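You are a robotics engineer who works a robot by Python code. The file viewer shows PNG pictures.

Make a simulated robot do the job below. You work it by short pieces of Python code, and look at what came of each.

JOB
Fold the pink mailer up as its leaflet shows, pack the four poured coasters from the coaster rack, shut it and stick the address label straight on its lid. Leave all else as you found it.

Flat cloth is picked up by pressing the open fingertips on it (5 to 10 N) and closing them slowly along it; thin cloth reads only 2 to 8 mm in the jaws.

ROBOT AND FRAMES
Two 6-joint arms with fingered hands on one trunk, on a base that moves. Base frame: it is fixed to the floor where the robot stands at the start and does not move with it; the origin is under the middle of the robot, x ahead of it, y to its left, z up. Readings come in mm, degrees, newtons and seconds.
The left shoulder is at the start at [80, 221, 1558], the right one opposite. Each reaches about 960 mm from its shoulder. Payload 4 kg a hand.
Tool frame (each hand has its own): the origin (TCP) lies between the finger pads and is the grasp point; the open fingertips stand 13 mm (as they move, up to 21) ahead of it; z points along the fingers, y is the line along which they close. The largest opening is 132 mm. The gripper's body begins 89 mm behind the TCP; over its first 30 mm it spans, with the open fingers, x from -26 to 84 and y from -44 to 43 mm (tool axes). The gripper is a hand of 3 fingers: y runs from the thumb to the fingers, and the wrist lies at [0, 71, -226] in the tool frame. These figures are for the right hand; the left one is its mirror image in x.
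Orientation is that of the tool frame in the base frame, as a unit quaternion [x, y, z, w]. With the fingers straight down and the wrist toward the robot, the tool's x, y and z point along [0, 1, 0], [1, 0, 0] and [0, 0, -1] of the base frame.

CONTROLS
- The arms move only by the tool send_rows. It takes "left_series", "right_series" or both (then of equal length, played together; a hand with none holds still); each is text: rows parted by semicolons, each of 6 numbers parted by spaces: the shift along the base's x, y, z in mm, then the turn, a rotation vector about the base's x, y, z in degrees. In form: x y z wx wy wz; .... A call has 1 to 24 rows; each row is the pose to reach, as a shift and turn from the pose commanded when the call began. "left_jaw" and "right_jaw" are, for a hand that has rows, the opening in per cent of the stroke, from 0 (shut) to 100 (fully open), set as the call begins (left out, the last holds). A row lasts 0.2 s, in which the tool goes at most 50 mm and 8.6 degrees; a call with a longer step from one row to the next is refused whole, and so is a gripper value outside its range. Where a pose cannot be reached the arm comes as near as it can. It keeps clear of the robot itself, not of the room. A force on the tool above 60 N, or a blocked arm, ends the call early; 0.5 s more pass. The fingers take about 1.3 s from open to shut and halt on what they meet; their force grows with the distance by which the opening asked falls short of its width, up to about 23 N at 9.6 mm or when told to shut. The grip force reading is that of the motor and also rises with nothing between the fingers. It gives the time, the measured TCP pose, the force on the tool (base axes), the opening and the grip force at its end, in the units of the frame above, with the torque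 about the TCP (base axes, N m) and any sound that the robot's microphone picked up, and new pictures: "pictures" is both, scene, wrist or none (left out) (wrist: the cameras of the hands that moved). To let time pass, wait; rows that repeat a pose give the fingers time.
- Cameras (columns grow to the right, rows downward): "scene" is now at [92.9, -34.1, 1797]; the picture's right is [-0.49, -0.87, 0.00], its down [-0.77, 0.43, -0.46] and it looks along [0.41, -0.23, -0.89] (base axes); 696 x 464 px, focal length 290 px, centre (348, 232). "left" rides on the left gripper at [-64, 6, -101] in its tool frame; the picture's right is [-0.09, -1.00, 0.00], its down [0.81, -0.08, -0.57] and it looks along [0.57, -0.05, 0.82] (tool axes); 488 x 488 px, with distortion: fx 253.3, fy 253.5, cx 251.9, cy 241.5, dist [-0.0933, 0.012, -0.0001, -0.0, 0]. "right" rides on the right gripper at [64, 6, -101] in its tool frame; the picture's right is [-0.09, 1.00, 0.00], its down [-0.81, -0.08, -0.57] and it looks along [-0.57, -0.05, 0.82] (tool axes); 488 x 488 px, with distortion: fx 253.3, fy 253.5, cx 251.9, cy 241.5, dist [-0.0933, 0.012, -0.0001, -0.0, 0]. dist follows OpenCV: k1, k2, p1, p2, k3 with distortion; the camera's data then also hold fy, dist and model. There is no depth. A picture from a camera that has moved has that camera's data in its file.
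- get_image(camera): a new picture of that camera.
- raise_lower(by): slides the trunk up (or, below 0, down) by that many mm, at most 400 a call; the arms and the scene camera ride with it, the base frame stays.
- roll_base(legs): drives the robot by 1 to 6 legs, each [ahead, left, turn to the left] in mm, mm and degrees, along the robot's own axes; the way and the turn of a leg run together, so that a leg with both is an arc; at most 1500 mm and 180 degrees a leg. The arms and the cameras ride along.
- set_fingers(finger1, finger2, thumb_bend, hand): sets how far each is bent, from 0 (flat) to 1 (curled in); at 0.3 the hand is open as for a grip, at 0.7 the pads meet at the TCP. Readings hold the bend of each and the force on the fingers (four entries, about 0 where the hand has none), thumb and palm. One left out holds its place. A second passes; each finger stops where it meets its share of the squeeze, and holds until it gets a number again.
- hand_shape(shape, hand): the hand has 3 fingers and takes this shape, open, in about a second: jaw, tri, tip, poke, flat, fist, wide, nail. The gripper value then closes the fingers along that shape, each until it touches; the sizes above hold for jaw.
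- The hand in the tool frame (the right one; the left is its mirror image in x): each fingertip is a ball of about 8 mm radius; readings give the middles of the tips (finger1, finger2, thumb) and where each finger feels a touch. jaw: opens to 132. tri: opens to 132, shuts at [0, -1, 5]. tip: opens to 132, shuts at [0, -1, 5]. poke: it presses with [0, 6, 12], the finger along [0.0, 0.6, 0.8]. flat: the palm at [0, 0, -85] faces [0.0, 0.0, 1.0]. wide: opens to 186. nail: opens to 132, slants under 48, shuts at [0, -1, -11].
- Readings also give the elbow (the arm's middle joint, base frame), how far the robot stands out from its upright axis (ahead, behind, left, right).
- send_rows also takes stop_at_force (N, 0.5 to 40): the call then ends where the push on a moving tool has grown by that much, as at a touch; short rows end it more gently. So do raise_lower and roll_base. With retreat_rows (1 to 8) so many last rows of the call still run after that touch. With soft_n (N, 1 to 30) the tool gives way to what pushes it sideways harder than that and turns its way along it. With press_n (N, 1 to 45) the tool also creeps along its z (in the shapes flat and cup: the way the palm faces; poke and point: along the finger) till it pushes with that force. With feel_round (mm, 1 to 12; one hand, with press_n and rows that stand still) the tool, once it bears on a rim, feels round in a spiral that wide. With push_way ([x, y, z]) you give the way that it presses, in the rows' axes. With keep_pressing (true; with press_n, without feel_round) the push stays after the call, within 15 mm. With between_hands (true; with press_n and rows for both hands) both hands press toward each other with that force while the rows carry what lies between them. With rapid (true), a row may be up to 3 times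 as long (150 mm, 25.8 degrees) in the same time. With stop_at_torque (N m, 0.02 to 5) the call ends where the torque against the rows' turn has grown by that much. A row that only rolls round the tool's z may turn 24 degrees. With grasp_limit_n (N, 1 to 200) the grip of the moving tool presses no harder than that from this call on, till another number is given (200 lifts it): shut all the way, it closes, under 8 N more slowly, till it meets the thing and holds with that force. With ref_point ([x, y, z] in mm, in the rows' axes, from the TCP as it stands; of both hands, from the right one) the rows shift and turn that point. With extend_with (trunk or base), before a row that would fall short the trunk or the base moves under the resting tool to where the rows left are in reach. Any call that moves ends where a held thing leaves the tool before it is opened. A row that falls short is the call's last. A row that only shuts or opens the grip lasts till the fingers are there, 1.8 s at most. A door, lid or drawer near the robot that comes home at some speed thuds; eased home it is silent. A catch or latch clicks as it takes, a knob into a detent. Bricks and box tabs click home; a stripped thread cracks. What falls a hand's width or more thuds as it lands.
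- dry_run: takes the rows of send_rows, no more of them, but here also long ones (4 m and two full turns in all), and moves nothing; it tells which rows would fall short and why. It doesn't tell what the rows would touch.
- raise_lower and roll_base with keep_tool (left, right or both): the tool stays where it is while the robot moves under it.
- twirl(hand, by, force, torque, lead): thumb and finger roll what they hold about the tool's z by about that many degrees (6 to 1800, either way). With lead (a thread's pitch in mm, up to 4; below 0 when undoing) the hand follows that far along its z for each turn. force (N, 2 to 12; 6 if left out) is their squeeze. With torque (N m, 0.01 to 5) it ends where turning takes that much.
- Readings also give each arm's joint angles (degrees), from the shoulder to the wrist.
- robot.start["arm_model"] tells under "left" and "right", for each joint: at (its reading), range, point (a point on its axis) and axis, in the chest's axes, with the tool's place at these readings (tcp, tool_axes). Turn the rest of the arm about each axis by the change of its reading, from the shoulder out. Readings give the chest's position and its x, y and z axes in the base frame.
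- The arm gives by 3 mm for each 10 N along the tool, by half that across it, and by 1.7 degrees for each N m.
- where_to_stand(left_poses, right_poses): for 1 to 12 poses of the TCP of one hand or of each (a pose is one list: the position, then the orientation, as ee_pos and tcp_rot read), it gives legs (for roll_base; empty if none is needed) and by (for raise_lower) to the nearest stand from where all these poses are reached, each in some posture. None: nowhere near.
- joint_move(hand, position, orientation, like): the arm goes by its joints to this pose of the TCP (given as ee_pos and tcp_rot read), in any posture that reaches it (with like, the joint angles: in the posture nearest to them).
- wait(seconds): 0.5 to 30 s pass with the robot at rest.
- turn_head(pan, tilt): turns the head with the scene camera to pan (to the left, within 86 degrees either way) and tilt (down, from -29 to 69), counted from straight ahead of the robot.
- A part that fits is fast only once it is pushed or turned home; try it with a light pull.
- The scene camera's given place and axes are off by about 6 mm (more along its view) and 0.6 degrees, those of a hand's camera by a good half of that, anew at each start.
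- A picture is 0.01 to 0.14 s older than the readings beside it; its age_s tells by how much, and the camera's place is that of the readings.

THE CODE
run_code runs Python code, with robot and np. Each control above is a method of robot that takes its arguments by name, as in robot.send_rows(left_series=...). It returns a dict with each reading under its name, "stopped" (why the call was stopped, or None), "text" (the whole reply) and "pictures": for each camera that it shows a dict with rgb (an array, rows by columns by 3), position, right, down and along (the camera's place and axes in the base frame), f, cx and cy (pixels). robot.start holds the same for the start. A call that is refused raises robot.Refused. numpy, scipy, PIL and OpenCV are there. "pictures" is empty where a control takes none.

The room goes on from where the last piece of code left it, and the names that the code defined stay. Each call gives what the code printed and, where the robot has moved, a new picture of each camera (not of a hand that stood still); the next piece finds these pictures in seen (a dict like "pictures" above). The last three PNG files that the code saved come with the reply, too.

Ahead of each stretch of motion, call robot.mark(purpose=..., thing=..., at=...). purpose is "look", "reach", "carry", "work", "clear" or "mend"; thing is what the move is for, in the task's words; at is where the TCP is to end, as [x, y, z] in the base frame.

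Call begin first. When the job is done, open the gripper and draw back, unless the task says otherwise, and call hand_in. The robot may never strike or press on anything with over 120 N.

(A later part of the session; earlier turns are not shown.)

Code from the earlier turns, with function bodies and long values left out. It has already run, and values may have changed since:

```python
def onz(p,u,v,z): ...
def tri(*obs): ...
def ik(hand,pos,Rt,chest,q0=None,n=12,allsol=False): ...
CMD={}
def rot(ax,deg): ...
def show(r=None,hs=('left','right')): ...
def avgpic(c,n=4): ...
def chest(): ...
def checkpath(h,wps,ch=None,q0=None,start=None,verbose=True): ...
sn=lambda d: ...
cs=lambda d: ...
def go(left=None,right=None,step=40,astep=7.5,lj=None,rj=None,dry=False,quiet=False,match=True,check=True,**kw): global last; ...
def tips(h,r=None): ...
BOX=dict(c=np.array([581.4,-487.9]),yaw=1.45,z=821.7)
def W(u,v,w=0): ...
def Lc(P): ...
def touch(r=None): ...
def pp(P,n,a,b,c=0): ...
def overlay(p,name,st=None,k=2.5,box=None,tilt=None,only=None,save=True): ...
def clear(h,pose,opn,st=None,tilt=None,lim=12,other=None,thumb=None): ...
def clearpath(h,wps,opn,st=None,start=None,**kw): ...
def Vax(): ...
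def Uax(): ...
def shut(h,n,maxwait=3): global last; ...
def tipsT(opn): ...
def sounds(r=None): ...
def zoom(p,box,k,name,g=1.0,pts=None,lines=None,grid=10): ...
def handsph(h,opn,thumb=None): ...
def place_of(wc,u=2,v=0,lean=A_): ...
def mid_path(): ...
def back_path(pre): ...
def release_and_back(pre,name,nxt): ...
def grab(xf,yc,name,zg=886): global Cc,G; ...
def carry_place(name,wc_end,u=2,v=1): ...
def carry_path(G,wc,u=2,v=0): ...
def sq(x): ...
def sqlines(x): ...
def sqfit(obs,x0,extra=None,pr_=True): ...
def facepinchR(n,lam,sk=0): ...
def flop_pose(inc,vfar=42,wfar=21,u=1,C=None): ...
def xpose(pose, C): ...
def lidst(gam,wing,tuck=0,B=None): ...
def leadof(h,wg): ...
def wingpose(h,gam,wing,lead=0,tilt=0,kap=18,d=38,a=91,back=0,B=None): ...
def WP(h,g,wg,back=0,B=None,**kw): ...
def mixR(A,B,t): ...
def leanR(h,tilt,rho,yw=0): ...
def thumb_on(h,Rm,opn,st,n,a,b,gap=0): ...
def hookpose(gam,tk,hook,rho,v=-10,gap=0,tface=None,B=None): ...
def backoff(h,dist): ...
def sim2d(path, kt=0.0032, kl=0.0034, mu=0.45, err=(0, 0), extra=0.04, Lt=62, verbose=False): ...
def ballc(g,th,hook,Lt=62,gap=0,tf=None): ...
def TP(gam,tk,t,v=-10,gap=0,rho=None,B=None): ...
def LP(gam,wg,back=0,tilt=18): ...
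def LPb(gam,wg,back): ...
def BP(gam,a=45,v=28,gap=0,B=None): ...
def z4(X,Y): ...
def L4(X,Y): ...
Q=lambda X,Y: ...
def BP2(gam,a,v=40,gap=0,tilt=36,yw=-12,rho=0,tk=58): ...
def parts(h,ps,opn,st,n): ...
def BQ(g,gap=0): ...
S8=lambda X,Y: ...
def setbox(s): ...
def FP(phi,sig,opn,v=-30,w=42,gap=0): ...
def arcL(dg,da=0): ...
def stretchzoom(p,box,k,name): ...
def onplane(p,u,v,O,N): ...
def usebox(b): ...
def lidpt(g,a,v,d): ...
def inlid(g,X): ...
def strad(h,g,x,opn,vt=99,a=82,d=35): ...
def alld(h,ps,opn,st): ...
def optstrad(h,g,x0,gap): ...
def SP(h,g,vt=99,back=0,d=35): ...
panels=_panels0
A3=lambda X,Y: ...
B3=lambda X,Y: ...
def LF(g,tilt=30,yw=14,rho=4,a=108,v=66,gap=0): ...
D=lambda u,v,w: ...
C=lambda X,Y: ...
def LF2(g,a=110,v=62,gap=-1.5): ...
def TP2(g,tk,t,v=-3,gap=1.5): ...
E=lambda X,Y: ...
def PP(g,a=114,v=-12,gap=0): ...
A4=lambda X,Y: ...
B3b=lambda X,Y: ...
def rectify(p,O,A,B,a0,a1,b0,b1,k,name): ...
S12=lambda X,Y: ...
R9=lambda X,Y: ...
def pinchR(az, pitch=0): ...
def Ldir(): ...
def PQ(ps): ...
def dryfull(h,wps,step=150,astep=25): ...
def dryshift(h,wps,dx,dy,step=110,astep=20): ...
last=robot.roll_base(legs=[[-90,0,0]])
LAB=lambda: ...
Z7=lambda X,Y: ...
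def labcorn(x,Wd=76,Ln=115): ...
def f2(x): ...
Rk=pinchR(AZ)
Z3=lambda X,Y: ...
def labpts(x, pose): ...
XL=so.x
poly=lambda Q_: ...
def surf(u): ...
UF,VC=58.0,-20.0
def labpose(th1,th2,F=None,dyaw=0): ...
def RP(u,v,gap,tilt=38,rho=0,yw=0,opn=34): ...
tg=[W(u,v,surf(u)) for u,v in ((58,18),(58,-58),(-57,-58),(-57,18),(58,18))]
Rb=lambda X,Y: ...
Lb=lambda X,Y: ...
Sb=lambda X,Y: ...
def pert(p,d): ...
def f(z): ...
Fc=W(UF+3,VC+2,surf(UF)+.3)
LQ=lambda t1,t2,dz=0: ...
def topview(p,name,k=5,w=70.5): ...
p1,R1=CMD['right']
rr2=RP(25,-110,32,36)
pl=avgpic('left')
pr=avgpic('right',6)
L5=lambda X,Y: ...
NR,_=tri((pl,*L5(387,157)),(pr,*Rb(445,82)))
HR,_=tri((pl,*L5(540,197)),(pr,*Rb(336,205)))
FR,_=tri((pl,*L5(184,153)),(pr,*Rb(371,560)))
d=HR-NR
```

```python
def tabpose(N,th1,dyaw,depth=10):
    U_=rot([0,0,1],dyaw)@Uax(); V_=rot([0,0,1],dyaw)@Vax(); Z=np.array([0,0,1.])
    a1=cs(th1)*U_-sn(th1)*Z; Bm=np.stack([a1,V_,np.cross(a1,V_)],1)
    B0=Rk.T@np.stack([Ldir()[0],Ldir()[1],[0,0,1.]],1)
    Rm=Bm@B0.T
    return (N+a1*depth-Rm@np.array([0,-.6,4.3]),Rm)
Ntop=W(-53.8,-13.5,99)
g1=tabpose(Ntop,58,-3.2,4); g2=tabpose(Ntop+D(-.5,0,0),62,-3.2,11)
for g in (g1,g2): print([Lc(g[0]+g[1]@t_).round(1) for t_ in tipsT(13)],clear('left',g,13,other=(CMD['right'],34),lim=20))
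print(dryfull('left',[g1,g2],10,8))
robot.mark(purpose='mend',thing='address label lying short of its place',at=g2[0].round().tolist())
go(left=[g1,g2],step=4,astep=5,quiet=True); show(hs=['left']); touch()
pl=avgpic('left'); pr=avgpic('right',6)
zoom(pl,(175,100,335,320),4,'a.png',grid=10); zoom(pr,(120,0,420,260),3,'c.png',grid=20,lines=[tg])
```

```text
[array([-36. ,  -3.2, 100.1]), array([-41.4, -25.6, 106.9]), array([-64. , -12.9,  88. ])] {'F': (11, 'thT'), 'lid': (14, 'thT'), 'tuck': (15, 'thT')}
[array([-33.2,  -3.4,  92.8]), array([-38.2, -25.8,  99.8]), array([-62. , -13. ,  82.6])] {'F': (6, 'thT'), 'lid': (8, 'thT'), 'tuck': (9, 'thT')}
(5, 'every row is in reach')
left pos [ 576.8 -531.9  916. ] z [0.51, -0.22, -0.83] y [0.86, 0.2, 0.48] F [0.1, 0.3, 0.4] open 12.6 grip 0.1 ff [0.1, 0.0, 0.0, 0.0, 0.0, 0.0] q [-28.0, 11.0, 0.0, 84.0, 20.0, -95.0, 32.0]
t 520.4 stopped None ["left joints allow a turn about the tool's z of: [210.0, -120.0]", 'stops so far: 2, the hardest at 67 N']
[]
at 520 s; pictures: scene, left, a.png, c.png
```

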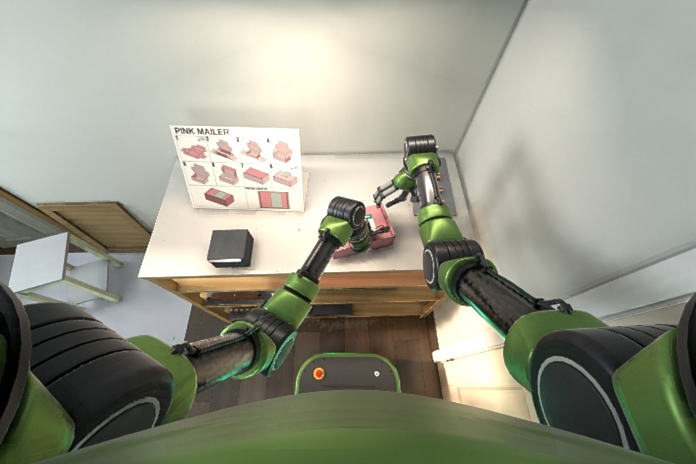

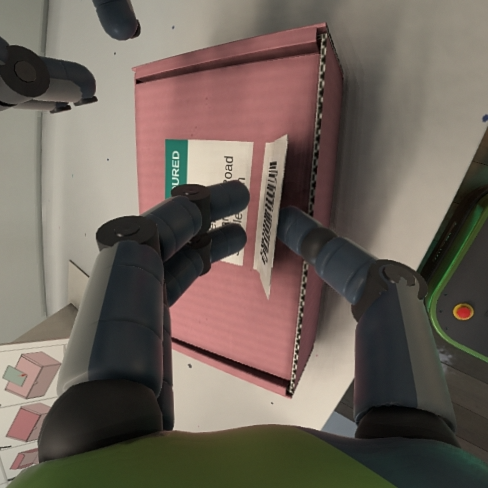

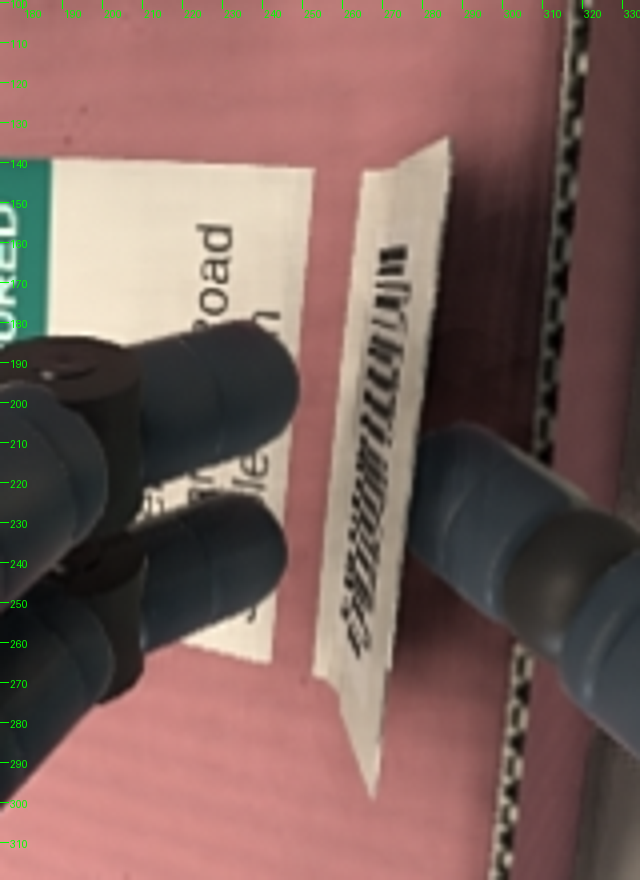

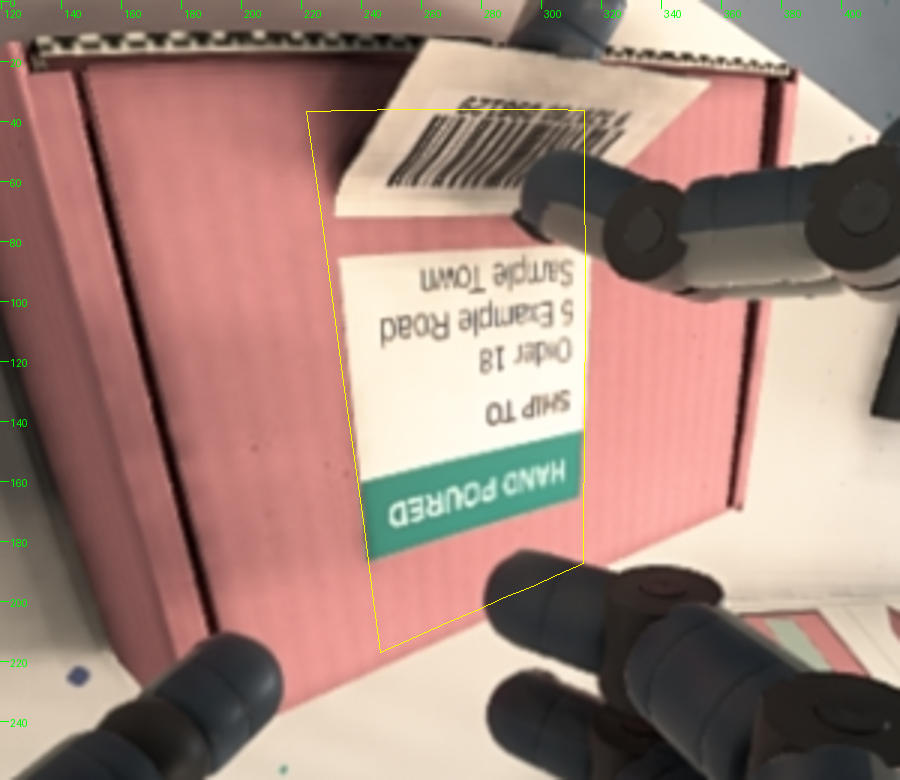

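```python
shut('left',12); touch()
pl0=avgpic('left'); pr0=avgpic('right',6)
p1,R1=CMD['left']
go(left=[(p1+D(-2,0,8),R1)],step=2,stop_at_force=3,quiet=True,check=False); show(hs=['left']); touch(); print(sounds())
pl=avgpic('left'); pr=avgpic('right',6)
zoom(pl,(135,20,365,400),2,'a.png',grid=20); zoom(pr0,(120,0,420,260),3,'b.png',grid=20,lines=[tg]); zoom(pr,(120,0,420,260),3,'c.png',grid=20,lines=[tg])
```

```text
left pos [ 576.9 -532.4  916.3] z [0.51, -0.22, -0.83] y [0.86, 0.2, 0.48] F [-0.2, -0.8, -0.7] open 0.1 grip 11.4 ff [5.8, 4.9, 0.0, 0.0, 9.6, 0.0] q [-28.0, 11.0, 0.0, 84.0, 20.0, -95.0, 32.0]
t 521.8 stopped None ["left joints allow a turn about the tool's z of: [210.0, -120.0]", 'stops so far: 2, the hardest at 67 N']
['left_touch: [[-11.2, 1.4, 5.5], [12.2, 1.5, 4.8], [1.0, -0.5, 4.1]]']
left pos [ 575.  -533.1  924.6] z [0.51, -0.22, -0.83] y [0.86, 0.2, 0.48] F [1.1, 0.2, 0.8] open 0.1 grip 11.6 ff [5.9, 5.9, 0.0, 0.0, 10.4, 0.1] q [-29.0, 11.0, 0.0, 86.0, 20.0, -96.0, 33.0]
t 523.9 stopped None ["left joints allow a turn about the tool's z of: [210.0, -120.0]", 'stops so far: 2, the hardest at 67 N']
['left_touch: [[-12.2, -0.6, 4.8], [11.8, 1.4, 3.8], [0.3, 1.1, 4.1]]']
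[]
at 524 s; pictures: scene, left, a.png, b.png, c.png
```

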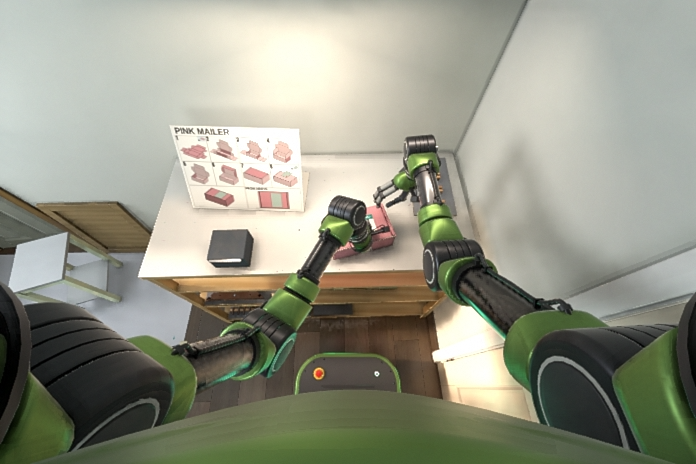

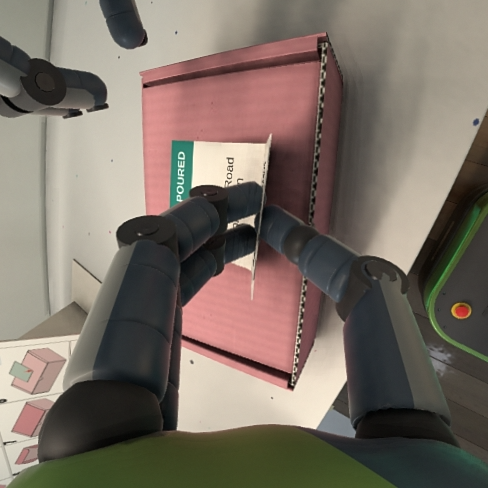

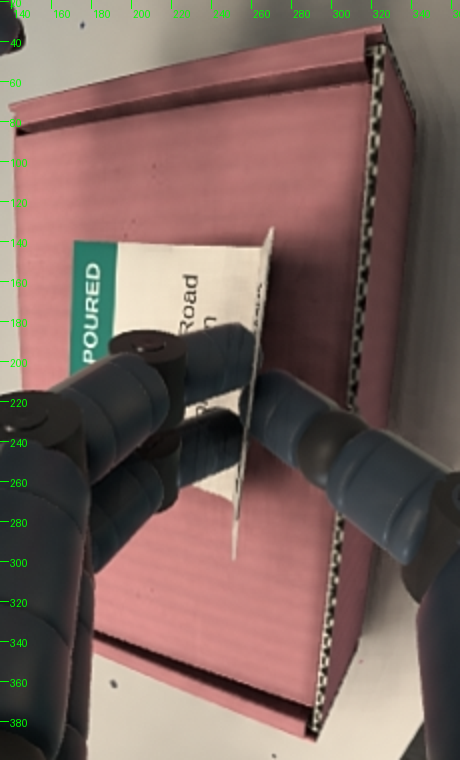

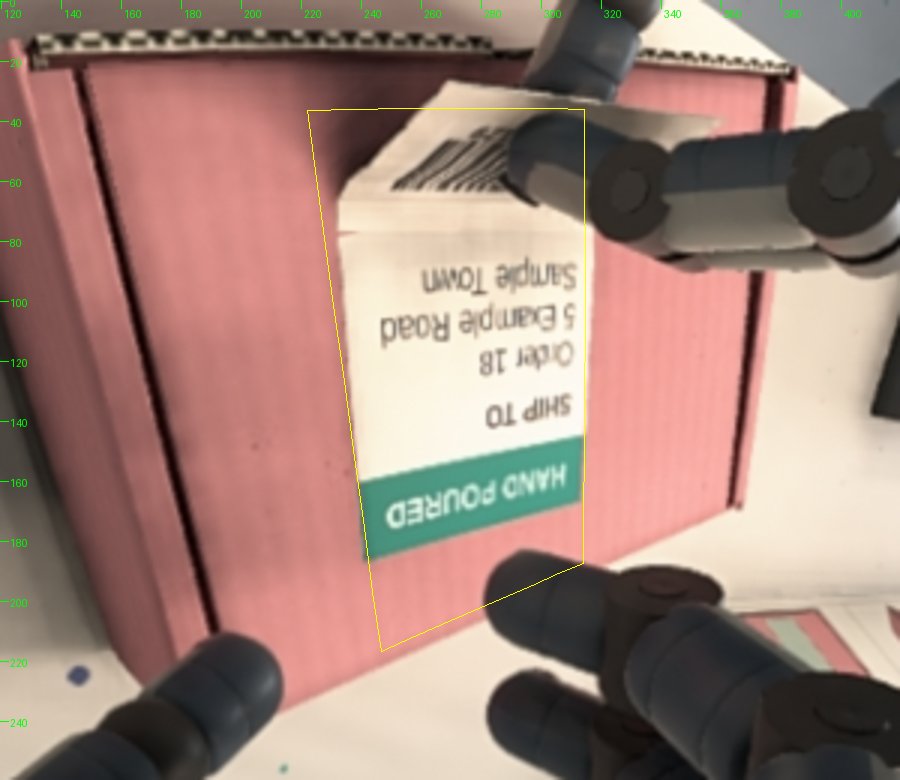

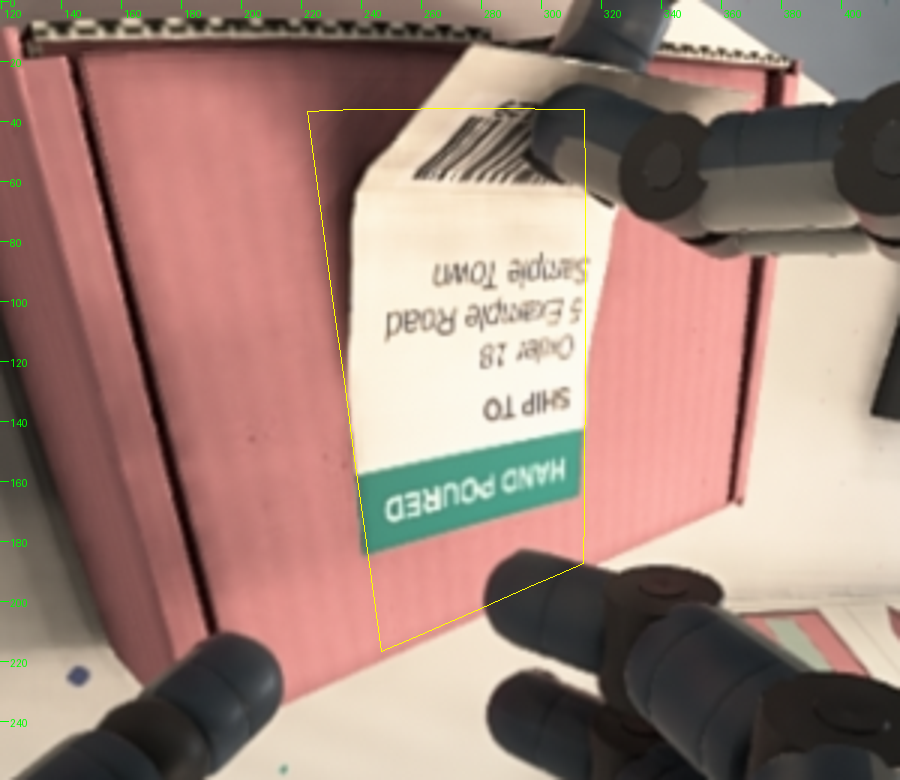

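```python
p1,R1=CMD['left']; Lp=Lc(p1+R1@[0,-.6,4.3]); print(Lp)
a1=R1@(Rk.T@Ldir()[0]); H0=Lc(p1+R1@[0,-.6,4.3]+a1*27.5); print('H',H0)
piv=np.array([-5.5,-15.5,66.]); r0=H0-piv; rad=np.hypot(r0[0],r0[2]); an0=np.degrees(np.arctan2(r0[2],-r0[0])); print(rad,an0)
def Hpose(H): return (p1+W(*H)-W(*H0),R1)
arc=[Hpose([piv[0]-(rad-.5)*cs(a),H0[1]+(-16-H0[1])*(a-an0)/(95-an0),piv[2]+(rad-.5)*sn(a)]) for a in (30,45,60,78,95)]
rr=RP(25,-135,36,36)
clearpath('left',arc+[Hpose([25,-18,145])],0,other=(rr,34),lim=40); print(dryfull('left',arc+[Hpose([25,-18,145])],15,8))
robot.mark(purpose='mend',thing='address label stuck short of its place',at=Hpose([25,-18,145])[0].round().tolist())
go(left=arc,right=[rr],step=5,stop_at_force=4,quiet=True); show(hs=['left']); print(sounds())
pl=avgpic('left'); pr=avgpic('right',6)
zoom(pl,(135,20,400,400),2,'a.png',grid=20); zoom(pr,(120,0,460,260),3,'c.png',grid=20,lines=[tg])
```

```text
[-51.14 -13.79  97.29]
H [-38.25 -14.51  73.01]
33.4945495935479 12.07452603291228
left clear {'F': (28, 'th2', 0), 'lid': (24, 'f2T', 0), 'tuck': (30, 'f2T', 0)} of 13
(9, 'every row is in reach')
left pos [ 594.5 -528.1  948.6] z [0.51, -0.22, -0.83] y [0.86, 0.2, 0.48] F [-0.7, -0.8, 1.3] open 0.1 grip 12.1 ff [7.0, 5.1, 0.0, 0.0, 12.4, 0.0] q [-27.0, 13.0, 0.0, 87.0, 20.0, -100.0, 32.0]
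t 526.8 stopped stopped in row 11 (left hand): the force on the tool changed by as much as was asked; the commanded pose now lies on the row's line, as far along as the tool got ["left joints allow a turn about the tool's z of: [210.0, -120.0]", "right joints allow a turn about the tool's z of: [40.0, -60.0]", 'stops so far: 2, the hardest at 67 N', "stopped in row 11 (left hand): the force on the tool changed by as much as was asked; the commanded pose now lies on the row's line, as far along as the tool got"]
[]
at 527 s; pictures: scene, right, left, a.png, c.png
```

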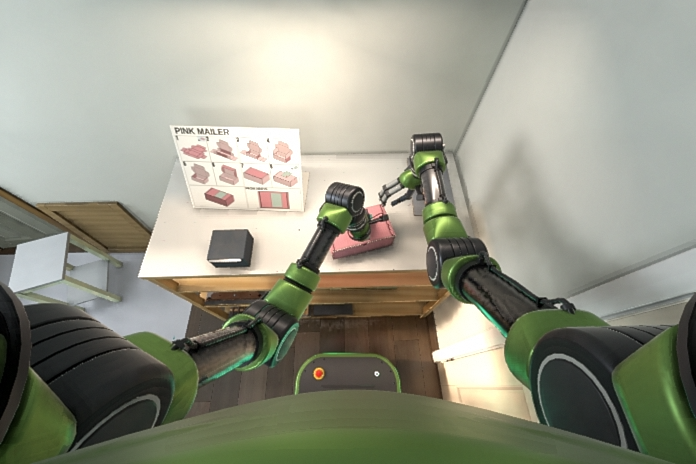

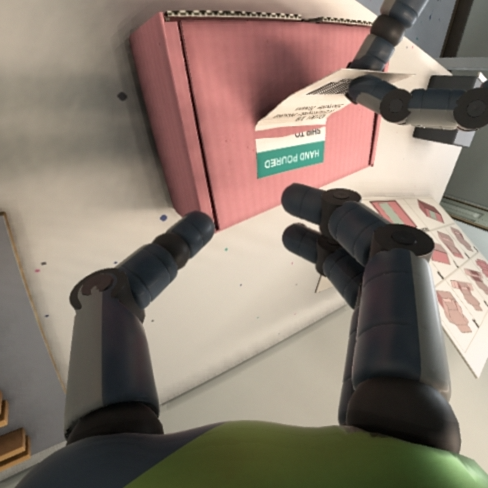

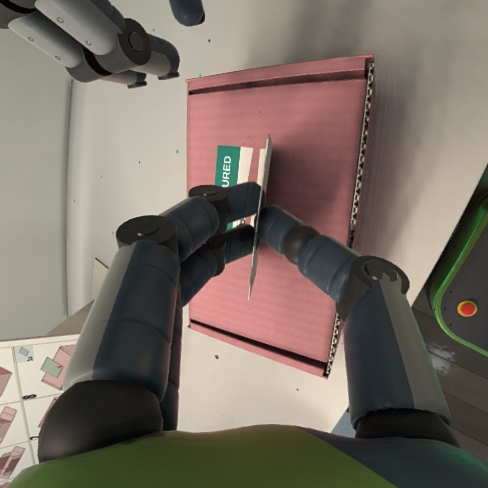

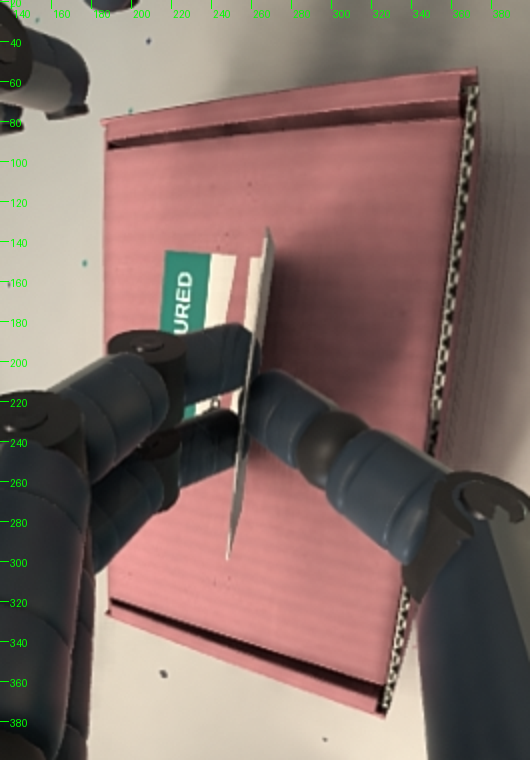

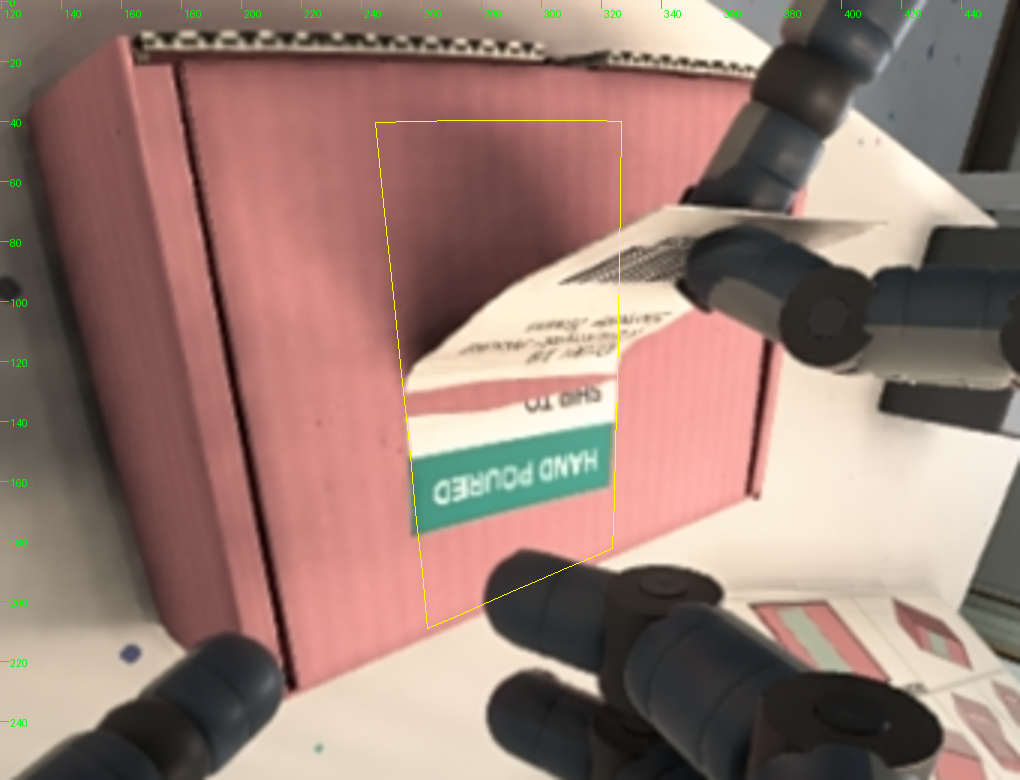

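```python
import inspect
pl=avgpic('left');pr=avgpic('right');ps=avgpic('scene')
zoom(pl,(0,0,488,488),2,'l.png',grid=20)
zoom(pr,(0,0,488,488),2,'r.png',grid=20)
zoom(ps,(290,165,430,285),7,'s.png',grid=10)
show();print(BOX,UF,VC,XL,H0,p1, Fc)
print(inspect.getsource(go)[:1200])
print(tips('left'),[Lc(t) for t in tips('left')],[Lc(t) for t in tips('right')])
```

```text
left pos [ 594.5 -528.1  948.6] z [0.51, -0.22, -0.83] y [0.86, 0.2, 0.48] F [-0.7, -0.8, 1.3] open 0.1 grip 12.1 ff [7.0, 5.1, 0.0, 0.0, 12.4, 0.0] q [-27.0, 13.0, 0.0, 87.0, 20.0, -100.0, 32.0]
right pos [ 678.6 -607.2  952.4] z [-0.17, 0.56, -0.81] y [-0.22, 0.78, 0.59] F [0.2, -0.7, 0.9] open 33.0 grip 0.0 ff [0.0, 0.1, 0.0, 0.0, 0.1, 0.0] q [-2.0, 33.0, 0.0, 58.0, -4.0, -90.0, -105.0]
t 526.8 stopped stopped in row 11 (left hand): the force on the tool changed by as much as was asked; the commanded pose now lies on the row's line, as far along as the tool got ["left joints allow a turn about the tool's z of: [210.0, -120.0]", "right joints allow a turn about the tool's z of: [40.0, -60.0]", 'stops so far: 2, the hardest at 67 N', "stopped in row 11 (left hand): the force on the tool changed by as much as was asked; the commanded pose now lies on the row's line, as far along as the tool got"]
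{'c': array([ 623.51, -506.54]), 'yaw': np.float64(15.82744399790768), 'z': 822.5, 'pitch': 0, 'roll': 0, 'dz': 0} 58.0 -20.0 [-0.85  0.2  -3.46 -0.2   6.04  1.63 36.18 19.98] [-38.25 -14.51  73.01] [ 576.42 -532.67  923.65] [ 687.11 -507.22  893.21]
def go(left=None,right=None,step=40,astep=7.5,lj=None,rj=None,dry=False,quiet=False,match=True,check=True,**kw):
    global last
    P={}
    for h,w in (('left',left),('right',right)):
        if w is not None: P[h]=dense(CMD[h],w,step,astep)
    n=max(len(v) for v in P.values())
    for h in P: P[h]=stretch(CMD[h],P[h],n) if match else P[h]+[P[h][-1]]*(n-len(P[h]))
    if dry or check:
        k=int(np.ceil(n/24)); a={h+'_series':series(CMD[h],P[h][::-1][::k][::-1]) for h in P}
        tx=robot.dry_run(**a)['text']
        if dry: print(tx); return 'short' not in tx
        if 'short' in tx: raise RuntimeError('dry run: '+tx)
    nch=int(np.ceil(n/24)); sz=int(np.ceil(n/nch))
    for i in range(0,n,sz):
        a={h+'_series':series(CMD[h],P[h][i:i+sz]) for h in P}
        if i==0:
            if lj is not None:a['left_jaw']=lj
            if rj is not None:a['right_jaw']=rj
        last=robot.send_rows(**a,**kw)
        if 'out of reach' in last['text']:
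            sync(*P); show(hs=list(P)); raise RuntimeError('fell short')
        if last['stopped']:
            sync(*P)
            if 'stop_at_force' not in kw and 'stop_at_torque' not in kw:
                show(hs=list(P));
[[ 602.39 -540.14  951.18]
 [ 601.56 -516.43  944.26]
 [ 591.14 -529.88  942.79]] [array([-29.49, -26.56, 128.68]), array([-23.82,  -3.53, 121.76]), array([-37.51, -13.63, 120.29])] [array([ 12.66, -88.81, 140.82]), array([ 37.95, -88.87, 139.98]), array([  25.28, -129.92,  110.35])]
at 527 s; pictures: l.png, r.png, s.png
```

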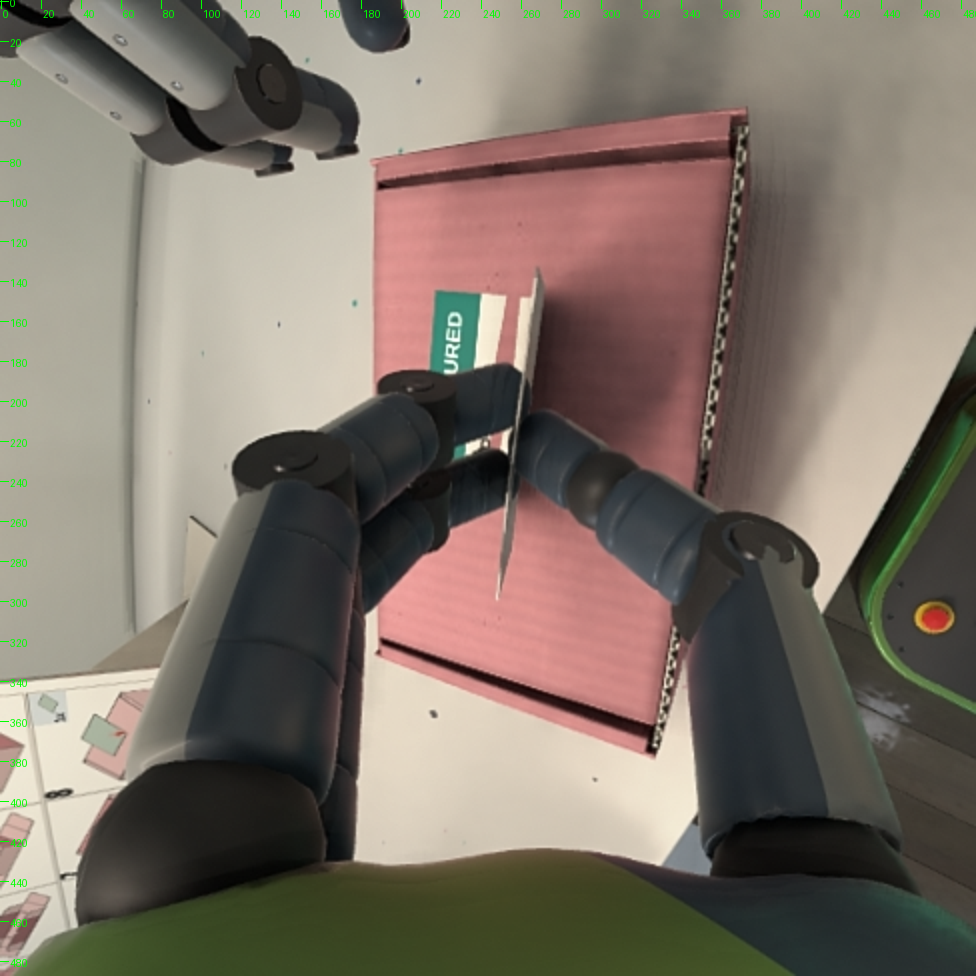

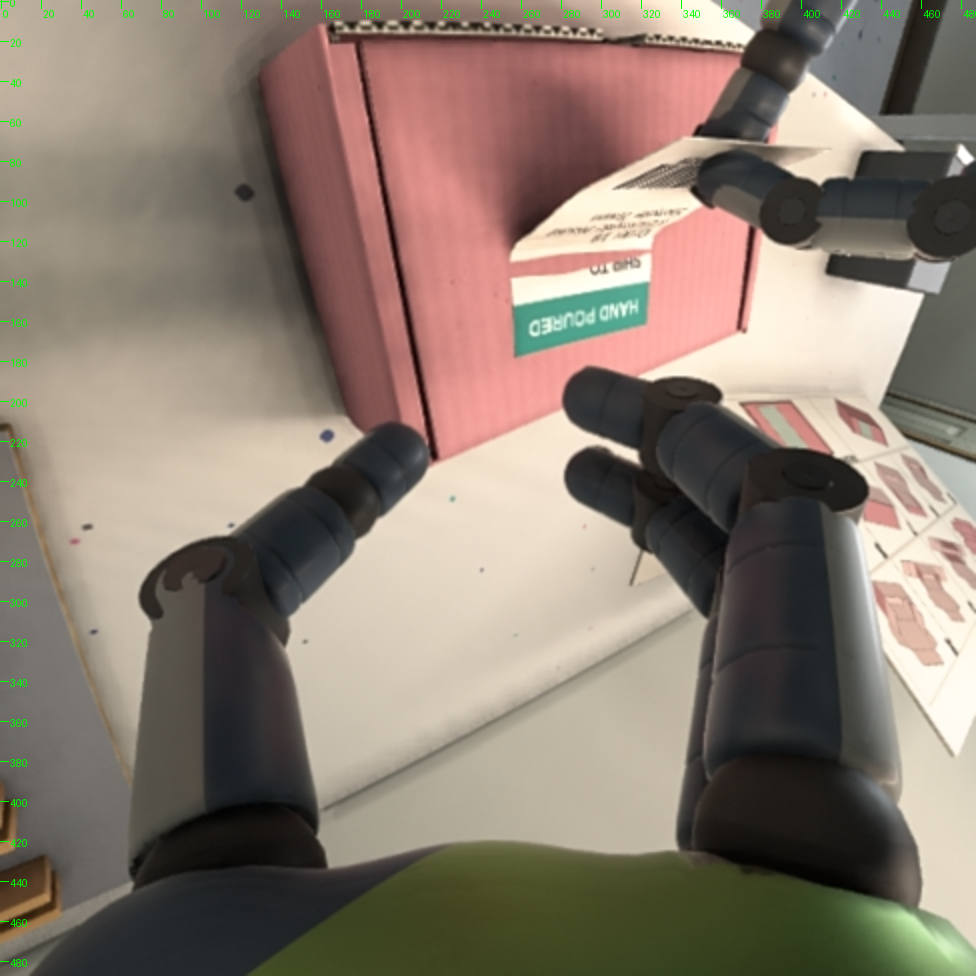

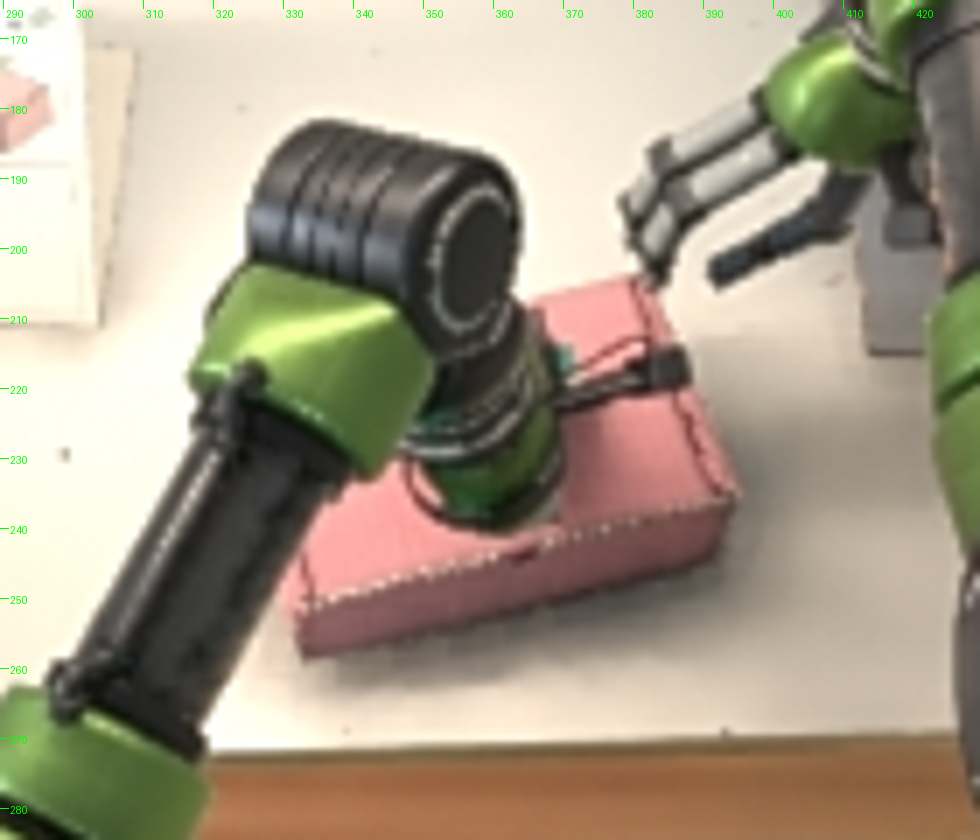

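```python
overlay(pl,'l.png',k=2,only=['lid','oL','oR','sL','sR','F'])
overlay(pr,'r.png',k=2,only=['lid','oL','oR','sL','sR','F'])
for n,(fr,po) in panels().items():
    if n in('lid','oL','oR','sL','sR','F','B'): print(n,[np.round(Lc(pp(panels(),n,*q)),1).tolist() for q in po],po)
for nm,p,uvs in (('l',pl,[(748,107),(372,160),(377,655),(655,757)]),('r',pr,[(326,25),(432,462),(745,333)])):
    print(nm,[np.round(Lc(onz(p,u/2-.5,v/2-.5,W(0,0,70)[2])),1).tolist() for u,v in uvs])
```

```text
F [[-66.3, -104.0, 0.0], [-66.2, -104.0, 68.0], [-66.2, 104.0, 68.0], [-66.3, 104.0, 0.0]] [(0, -104), (68, -104), (68, 104), (0, 104)]
B [[66.3, -104.0, 0.0], [66.6, -104.0, 68.0], [66.6, 104.0, 68.0], [66.3, 104.0, 0.0]] [(0, -104), (68, -104), (68, 104), (0, 104)]
lid [[66.6, -97.0, 68.0], [-62.3, -97.0, 63.5], [-62.3, 97.0, 63.5], [66.6, 97.0, 68.0]] [(0, -97), (129, -97), (129, 97), (0, 97)]
oL [[-68.0, 107.5, 0.0], [-68.0, 107.5, 69.5], [68.0, 107.5, 69.5], [68.0, 107.5, 0.0]] [(0, -68), (69.5, -68), (69.5, 68), (0, 68)]
sL [[-63.5, 107.5, 69.5], [-63.5, 100.7, 71.0], [63.5, 100.7, 71.0], [63.5, 107.5, 69.5]] [(0, -63.5), (7, -63.5), (7, 63.5), (0, 63.5)]
oR [[-68.0, -107.5, 0.0], [-68.0, -107.5, 69.5], [68.0, -107.5, 69.5], [68.0, -107.5, 0.0]] [(0, -68), (69.5, -68), (69.5, 68), (0, 68)]
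sR [[-63.5, -107.5, 69.5], [-63.5, -100.7, 71.0], [63.5, -100.7, 71.0], [63.5, -107.5, 69.5]] [(0, -63.5), (7, -63.5), (7, 63.5), (0, 63.5)]
l [[-70.9, -105.0, 70.0], [61.7, -106.1, 70.0], [64.1, 107.6, 70.0], [-68.0, 109.0, 70.0]]
r [[-70.7, -107.9, 70.0], [59.2, -102.2, 70.0], [63.5, 103.4, 70.0]]
at 527 s; pictures: l.png, r.png
```

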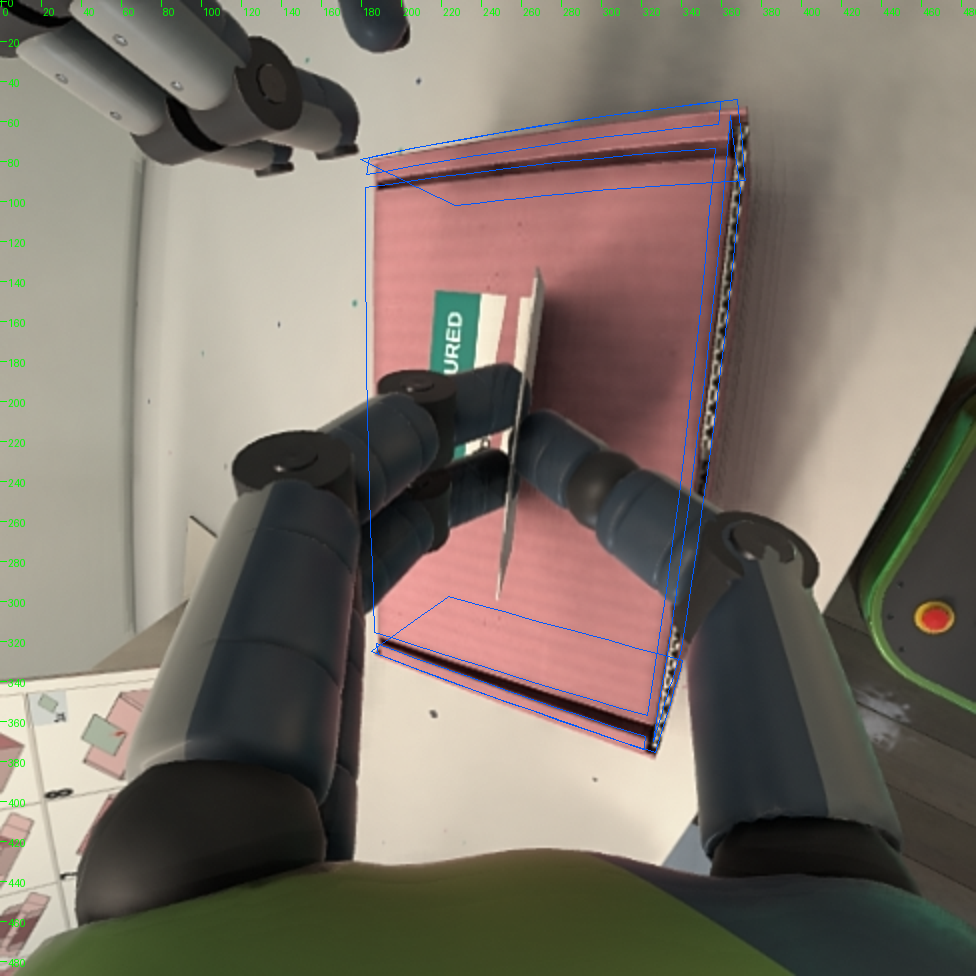

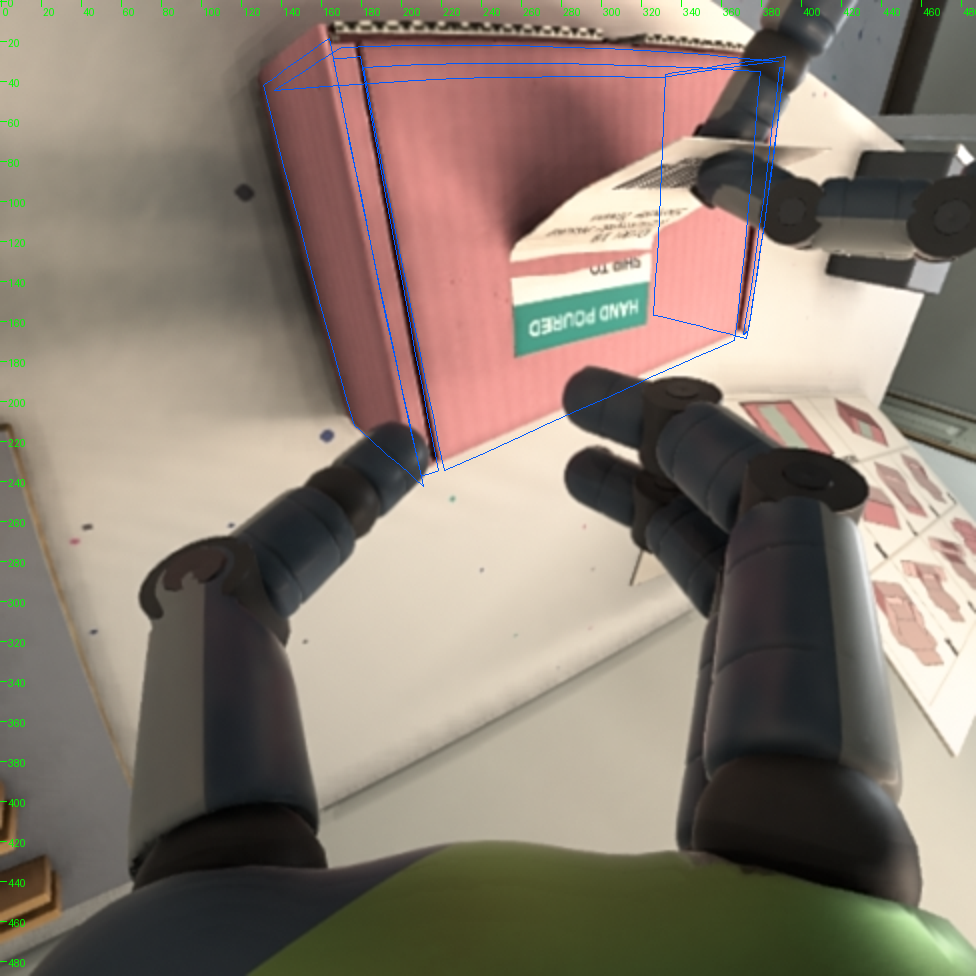

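```python
BOX['c']=BOX['c']+(D(-4,0.5,0))[:2]
def T2(*o): 
    X,r=tri(*[(p,u/2-.5,v/2-.5) for p,u,v in o]); return np.round(Lc(X),1),r
print('FR',T2((pr,516,357),(pl,435,290)))
print('NR',T2((pr,697,135),(pl,539,268)))
print('NL',T2((pr,831,149),(pl,498,600)))
print('bond R',T2((pr,510,262),(pl,531,297)))
for uv in [(516,357),(647,323),(510,265),(652,255)]: print(np.round(Lc(onz(pr,uv[0]/2-.5,uv[1]/2-.5,W(0,0,68.5)[2])),1))
print([np.round(Lc(t),1) for t in tips('left')])
zoom(pr,(240,50,430,190),5,'r.png',grid=10)
for (u,v,tilt,rho,yw,opn) in [(-35,-80,25,0,0,6),(-35,-76,30,0,0,6),(-35,-76,36,0,0,6),(-40,-70,36,0,0,6),(-40,-60,45,0,0,6),(-40,-50,45,0,0,6),(-42,-45,55,0,0,6)]:
    P=RP(u,v,0,tilt,rho,yw,opn)
    print((u,v,tilt),clear('right',P,opn,other=(CMD['left'],0),lim=30),ik('right',*P,chest(),q0=np.array(last['right_joint angles']))[0],[np.round(Lc(P[0]+P[1]@t)) for t in tipsT(opn)])
```

```text
FR (array([ 37.1, -57.5,  66.6]), [0.5, 0.5])
NR (array([-34.5, -51.2, 136.5]), [0.4, 0.4])
NL (array([-28.2,  23. , 135.2]), [0.2, 0.2])
bond R (array([  0.9, -54.5,  62.4]), [1.2, 1.2])
[ 35.6 -59.1  68.5]
[41.3 16.9 68.5]
[  1.7 -58.3  68.5]
[11.4 18.  68.5]
[array([-25.5, -27.1, 128.7]), array([-19.8,  -4. , 121.8]), array([-33.5, -14.1, 120.3])]
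(-35, -80, 25) {'F': (17, 'f1T'), 'eFR': (12, 'th2'), 'lid': (1, 'thT'), 'tuck': (18, 'f1T'), 'wR': (9, 'th2'), 'oR': (8, 'th2'), 'sR': (3, 'th2'), 'iR': (3, 'th2'), 'other': (10, 'f21')} 4.4366322396690044e-12 [array([-47., -59.,  86.]), array([-23., -59.,  86.]), array([-35., -80.,  76.])]
(-35, -76, 30) {'F': (18, 'f1T'), 'eFR': (12, 'th2'), 'lid': (1, 'thT'), 'tuck': (19, 'f1T'), 'wR': (9, 'th2'), 'oR': (8, 'th2'), 'sR': (3, 'th2'), 'iR': (4, 'th2'), 'other': (9, 'f21')} 2.206173738409614e-11 [array([-47., -56.,  87.]), array([-23., -56.,  87.]), array([-35., -76.,  76.])]
(-35, -76, 36) {'F': (19, 'f1T'), 'eFR': (10, 'th2'), 'lid': (1, 'thT'), 'tuck': (21, 'f1T'), 'wR': (7, 'th2'), 'oR': (6, 'th2'), 'sR': (1, 'th2'), 'iR': (1, 'th2'), 'other': (14, 'f21')} 2.119160403622605e-12 [array([-47., -57.,  89.]), array([-23., -57.,  89.]), array([-35., -76.,  76.])]
(-40, -70, 36) {'F': (16, 'f1T'), 'eFR': (12, 'th2'), 'lid': (1, 'thT'), 'tuck': (17, 'thT'), 'wR': (8, 'th2'), 'oR': (9, 'th1'), 'sR': (3, 'th2'), 'iR': (3, 'th2'), 'other': (8, 'f21')} 5.868688420546129e-12 [array([-52., -51.,  89.]), array([-28., -51.,  89.]), array([-40., -70.,  76.])]
(-40, -60, 45) {'F': (18, 'th2'), 'eFR': (11, 'th1'), 'lid': (2, 'thT'), 'tuck': (17, 'thT'), 'wR': (8, 'th1'), 'oR': (7, 'th1'), 'sR': (2, 'th1'), 'iR': (2, 'th1'), 'other': (4, 'f22')} 3.662543057957666e-13 [array([-52., -44.,  92.]), array([-28., -44.,  92.]), array([-40., -60.,  76.])]
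(-40, -50, 45) {'F': (18, 'th2'), 'eFR': (15, 'th1'), 'lid': (2, 'thT'), 'tuck': (17, 'thT'), 'wR': (12, 'th1'), 'oR': (11, 'th1'), 'sR': (5, 'th1'), 'iR': (6, 'th1'), 'other': (-5, 'f21')} 4.604516481302865e-13 [array([-52., -34.,  92.]), array([-28., -34.,  92.]), array([-40., -50.,  76.])]
(-42, -45, 55) {'F': (15, 'th1'), 'eFR': (7, 'th1'), 'lid': (-1, 'th2'), 'tuck': (13, 'th2'), 'wR': (5, 'th1'), 'oR': (2, 'th1'), 'sR': (-2, 'th1'), 'iR': (-1, 'th1'), 'other': (-4, 'f22')} 3.84412005992128e-13 [array([-54., -32.,  95.]), array([-30., -32.,  95.]), array([-42., -45.,  76.])]
at 527 s; pictures: r.png
```

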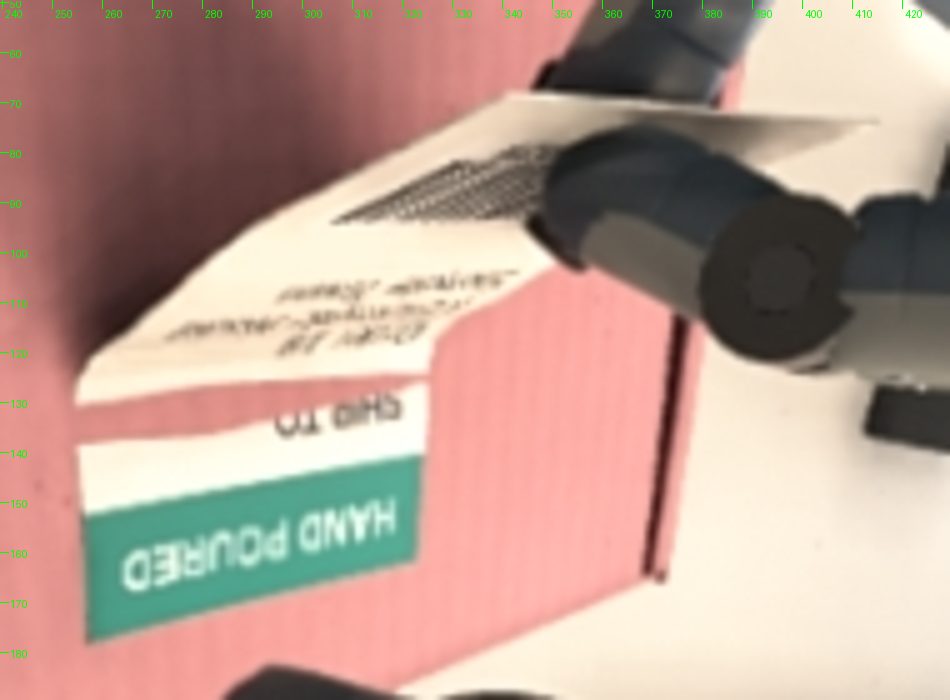

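```python
L0=CMD['left']
Lm=lambda du,dw,dv=0:(L0[0]+D(du,dv,dw),L0[1])
def labcloud(du,dw):
    B=np.array([1,-18.5,67.]);N=np.array([-31.4+du,-14,136+dw]);H=N+38*np.array([cs(63),-.03,-sn(63)])
    b=np.array([.07,.997,0])
    return np.array([W(*(a+(c-a)*t+b*s)) for a,c in((B,H),(H,N)) for t in np.linspace(0,1,9) for s in np.linspace(-38,38,17)])
def labclear(P,opn,cl):
    A,nm=handsph('right',opn);X=P[0]+A[:,:3]@P[1].T
    d=np.linalg.norm(X[:,None]-cl[None],axis=2).min(1)-A[:,3];i=d.argmin();return round(d[i],1),nm[i]
for (u,v,tilt,rho,yw,opn) in [(-45,-78,26,0,0,6),(-45,-74,28,0,0,6),(-45,-70,30,0,0,6),(-45,-66,32,0,0,6),(-45,-60,36,0,0,6),(-45,-70,30,10,0,6),(-45,-70,30,-10,0,6)]:
    P=RP(u,v,0,tilt,rho,yw,opn)
    print((u,v,tilt,rho),[ (labclear(P,opn,labcloud(*m)),clear('right',P,opn,other=(Lm(*m),0),lim=60).get('other')) for m in((0,0),(16,3),(30,20),(50,40))],{k:v for k,v in clear('right',P,opn,lim=8).items()},round(ik('right',*P,chest(),q0=np.array(last['right_joint angles']))[0],1))
print(checkpath('left',[Lm(16,3),Lm(30,20),Lm(52,42)]))
```

```text
(-45, -78, 26, 0) [((np.float64(-9.1), 'f21'), (8, 'f21')), ((np.float64(3.0), 'f21'), (14, 'f21')), ((np.float64(18.2), 'f20'), (11, 'wrist')), ((np.float64(27.5), 'f2T'), (-1, 'wrist'))] {'lid': (1, 'thT'), 'sR': (4, 'th2'), 'iR': (4, 'th2')} 0.0
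(-45, -74, 28, 0) [((np.float64(-10.4), 'f21'), (6, 'f21')), ((np.float64(2.9), 'f21'), (12, 'f21')), ((np.float64(17.8), 'f20'), (13, 'wrist')), ((np.float64(27.9), 'f2T'), (2, 'wrist'))] {'lid': (1, 'thT'), 'sR': (4, 'th2'), 'iR': (4, 'th2')} 0.0
(-45, -70, 30, 0) [((np.float64(-9.5), 'f21'), (3, 'f21')), ((np.float64(2.9), 'f21'), (11, 'f21')), ((np.float64(17.3), 'f20'), (16, 'wrist')), ((np.float64(28.5), 'f2T'), (5, 'wrist'))] {'lid': (1, 'thT'), 'sR': (5, 'th2'), 'iR': (5, 'th2')} 0.0
(-45, -66, 32, 0) [((np.float64(-9.5), 'f21'), (1, 'f21')), ((np.float64(3.1), 'f21'), (9, 'f21')), ((np.float64(16.9), 'f20'), (18, 'wrist')), ((np.float64(29.0), 'f2T'), (8, 'wrist'))] {'lid': (1, 'thT'), 'sR': (7, 'th2'), 'iR': (7, 'th2')} 0.0
(-45, -60, 36, 0) [((np.float64(-10.9), 'f21'), (-2, 'f21')), ((np.float64(3.6), 'f21'), (7, 'f21')), ((np.float64(16.8), 'f20'), (19, 'f21')), ((np.float64(29.8), 'f2T'), (16, 'wrist'))] {'lid': (1, 'thT'), 'sR': (7, 'th1'), 'iR': (8, 'th1')} 0.0
(-45, -70, 30, 10) [((np.float64(-2.7), 'f21'), (5, 'f21')), ((np.float64(13.5), 'f21'), (16, 'f21')), ((np.float64(29.3), 'f21'), (19, 'wrist')), ((np.float64(31.2), 'f2T'), (18, 'wrist'))] {'lid': (1, 'thT'), 'sR': (5, 'th2'), 'iR': (5, 'th2')} 0.0
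(-45, -70, 30, -10) [((np.float64(-9.9), 'f21'), (4, 'f21')), ((np.float64(-8.9), 'f21'), (5, 'f21')), ((np.float64(5.4), 'f20'), (13, 'f21')), ((np.float64(25.9), 'f2T'), (8, 'wrist'))] {'lid': (1, 'thT'), 'sR': (5, 'th2'), 'iR': (5, 'th2')} 0.0
left worst 0.0 end q [ -23.   21.    0.   83.   20. -105.   30.] min [ -26.   16.    0.   83.   20. -105.   30.] max [ -23.   21.    0.   84.   20. -100.   31.]
(np.float64(3.19735454178203e-12), array([ -23.  ,   20.5 ,    0.  ,   83.  ,   20.41, -104.5 ,   29.96]))
at 527 s; pictures: none, as the robot has not moved
```

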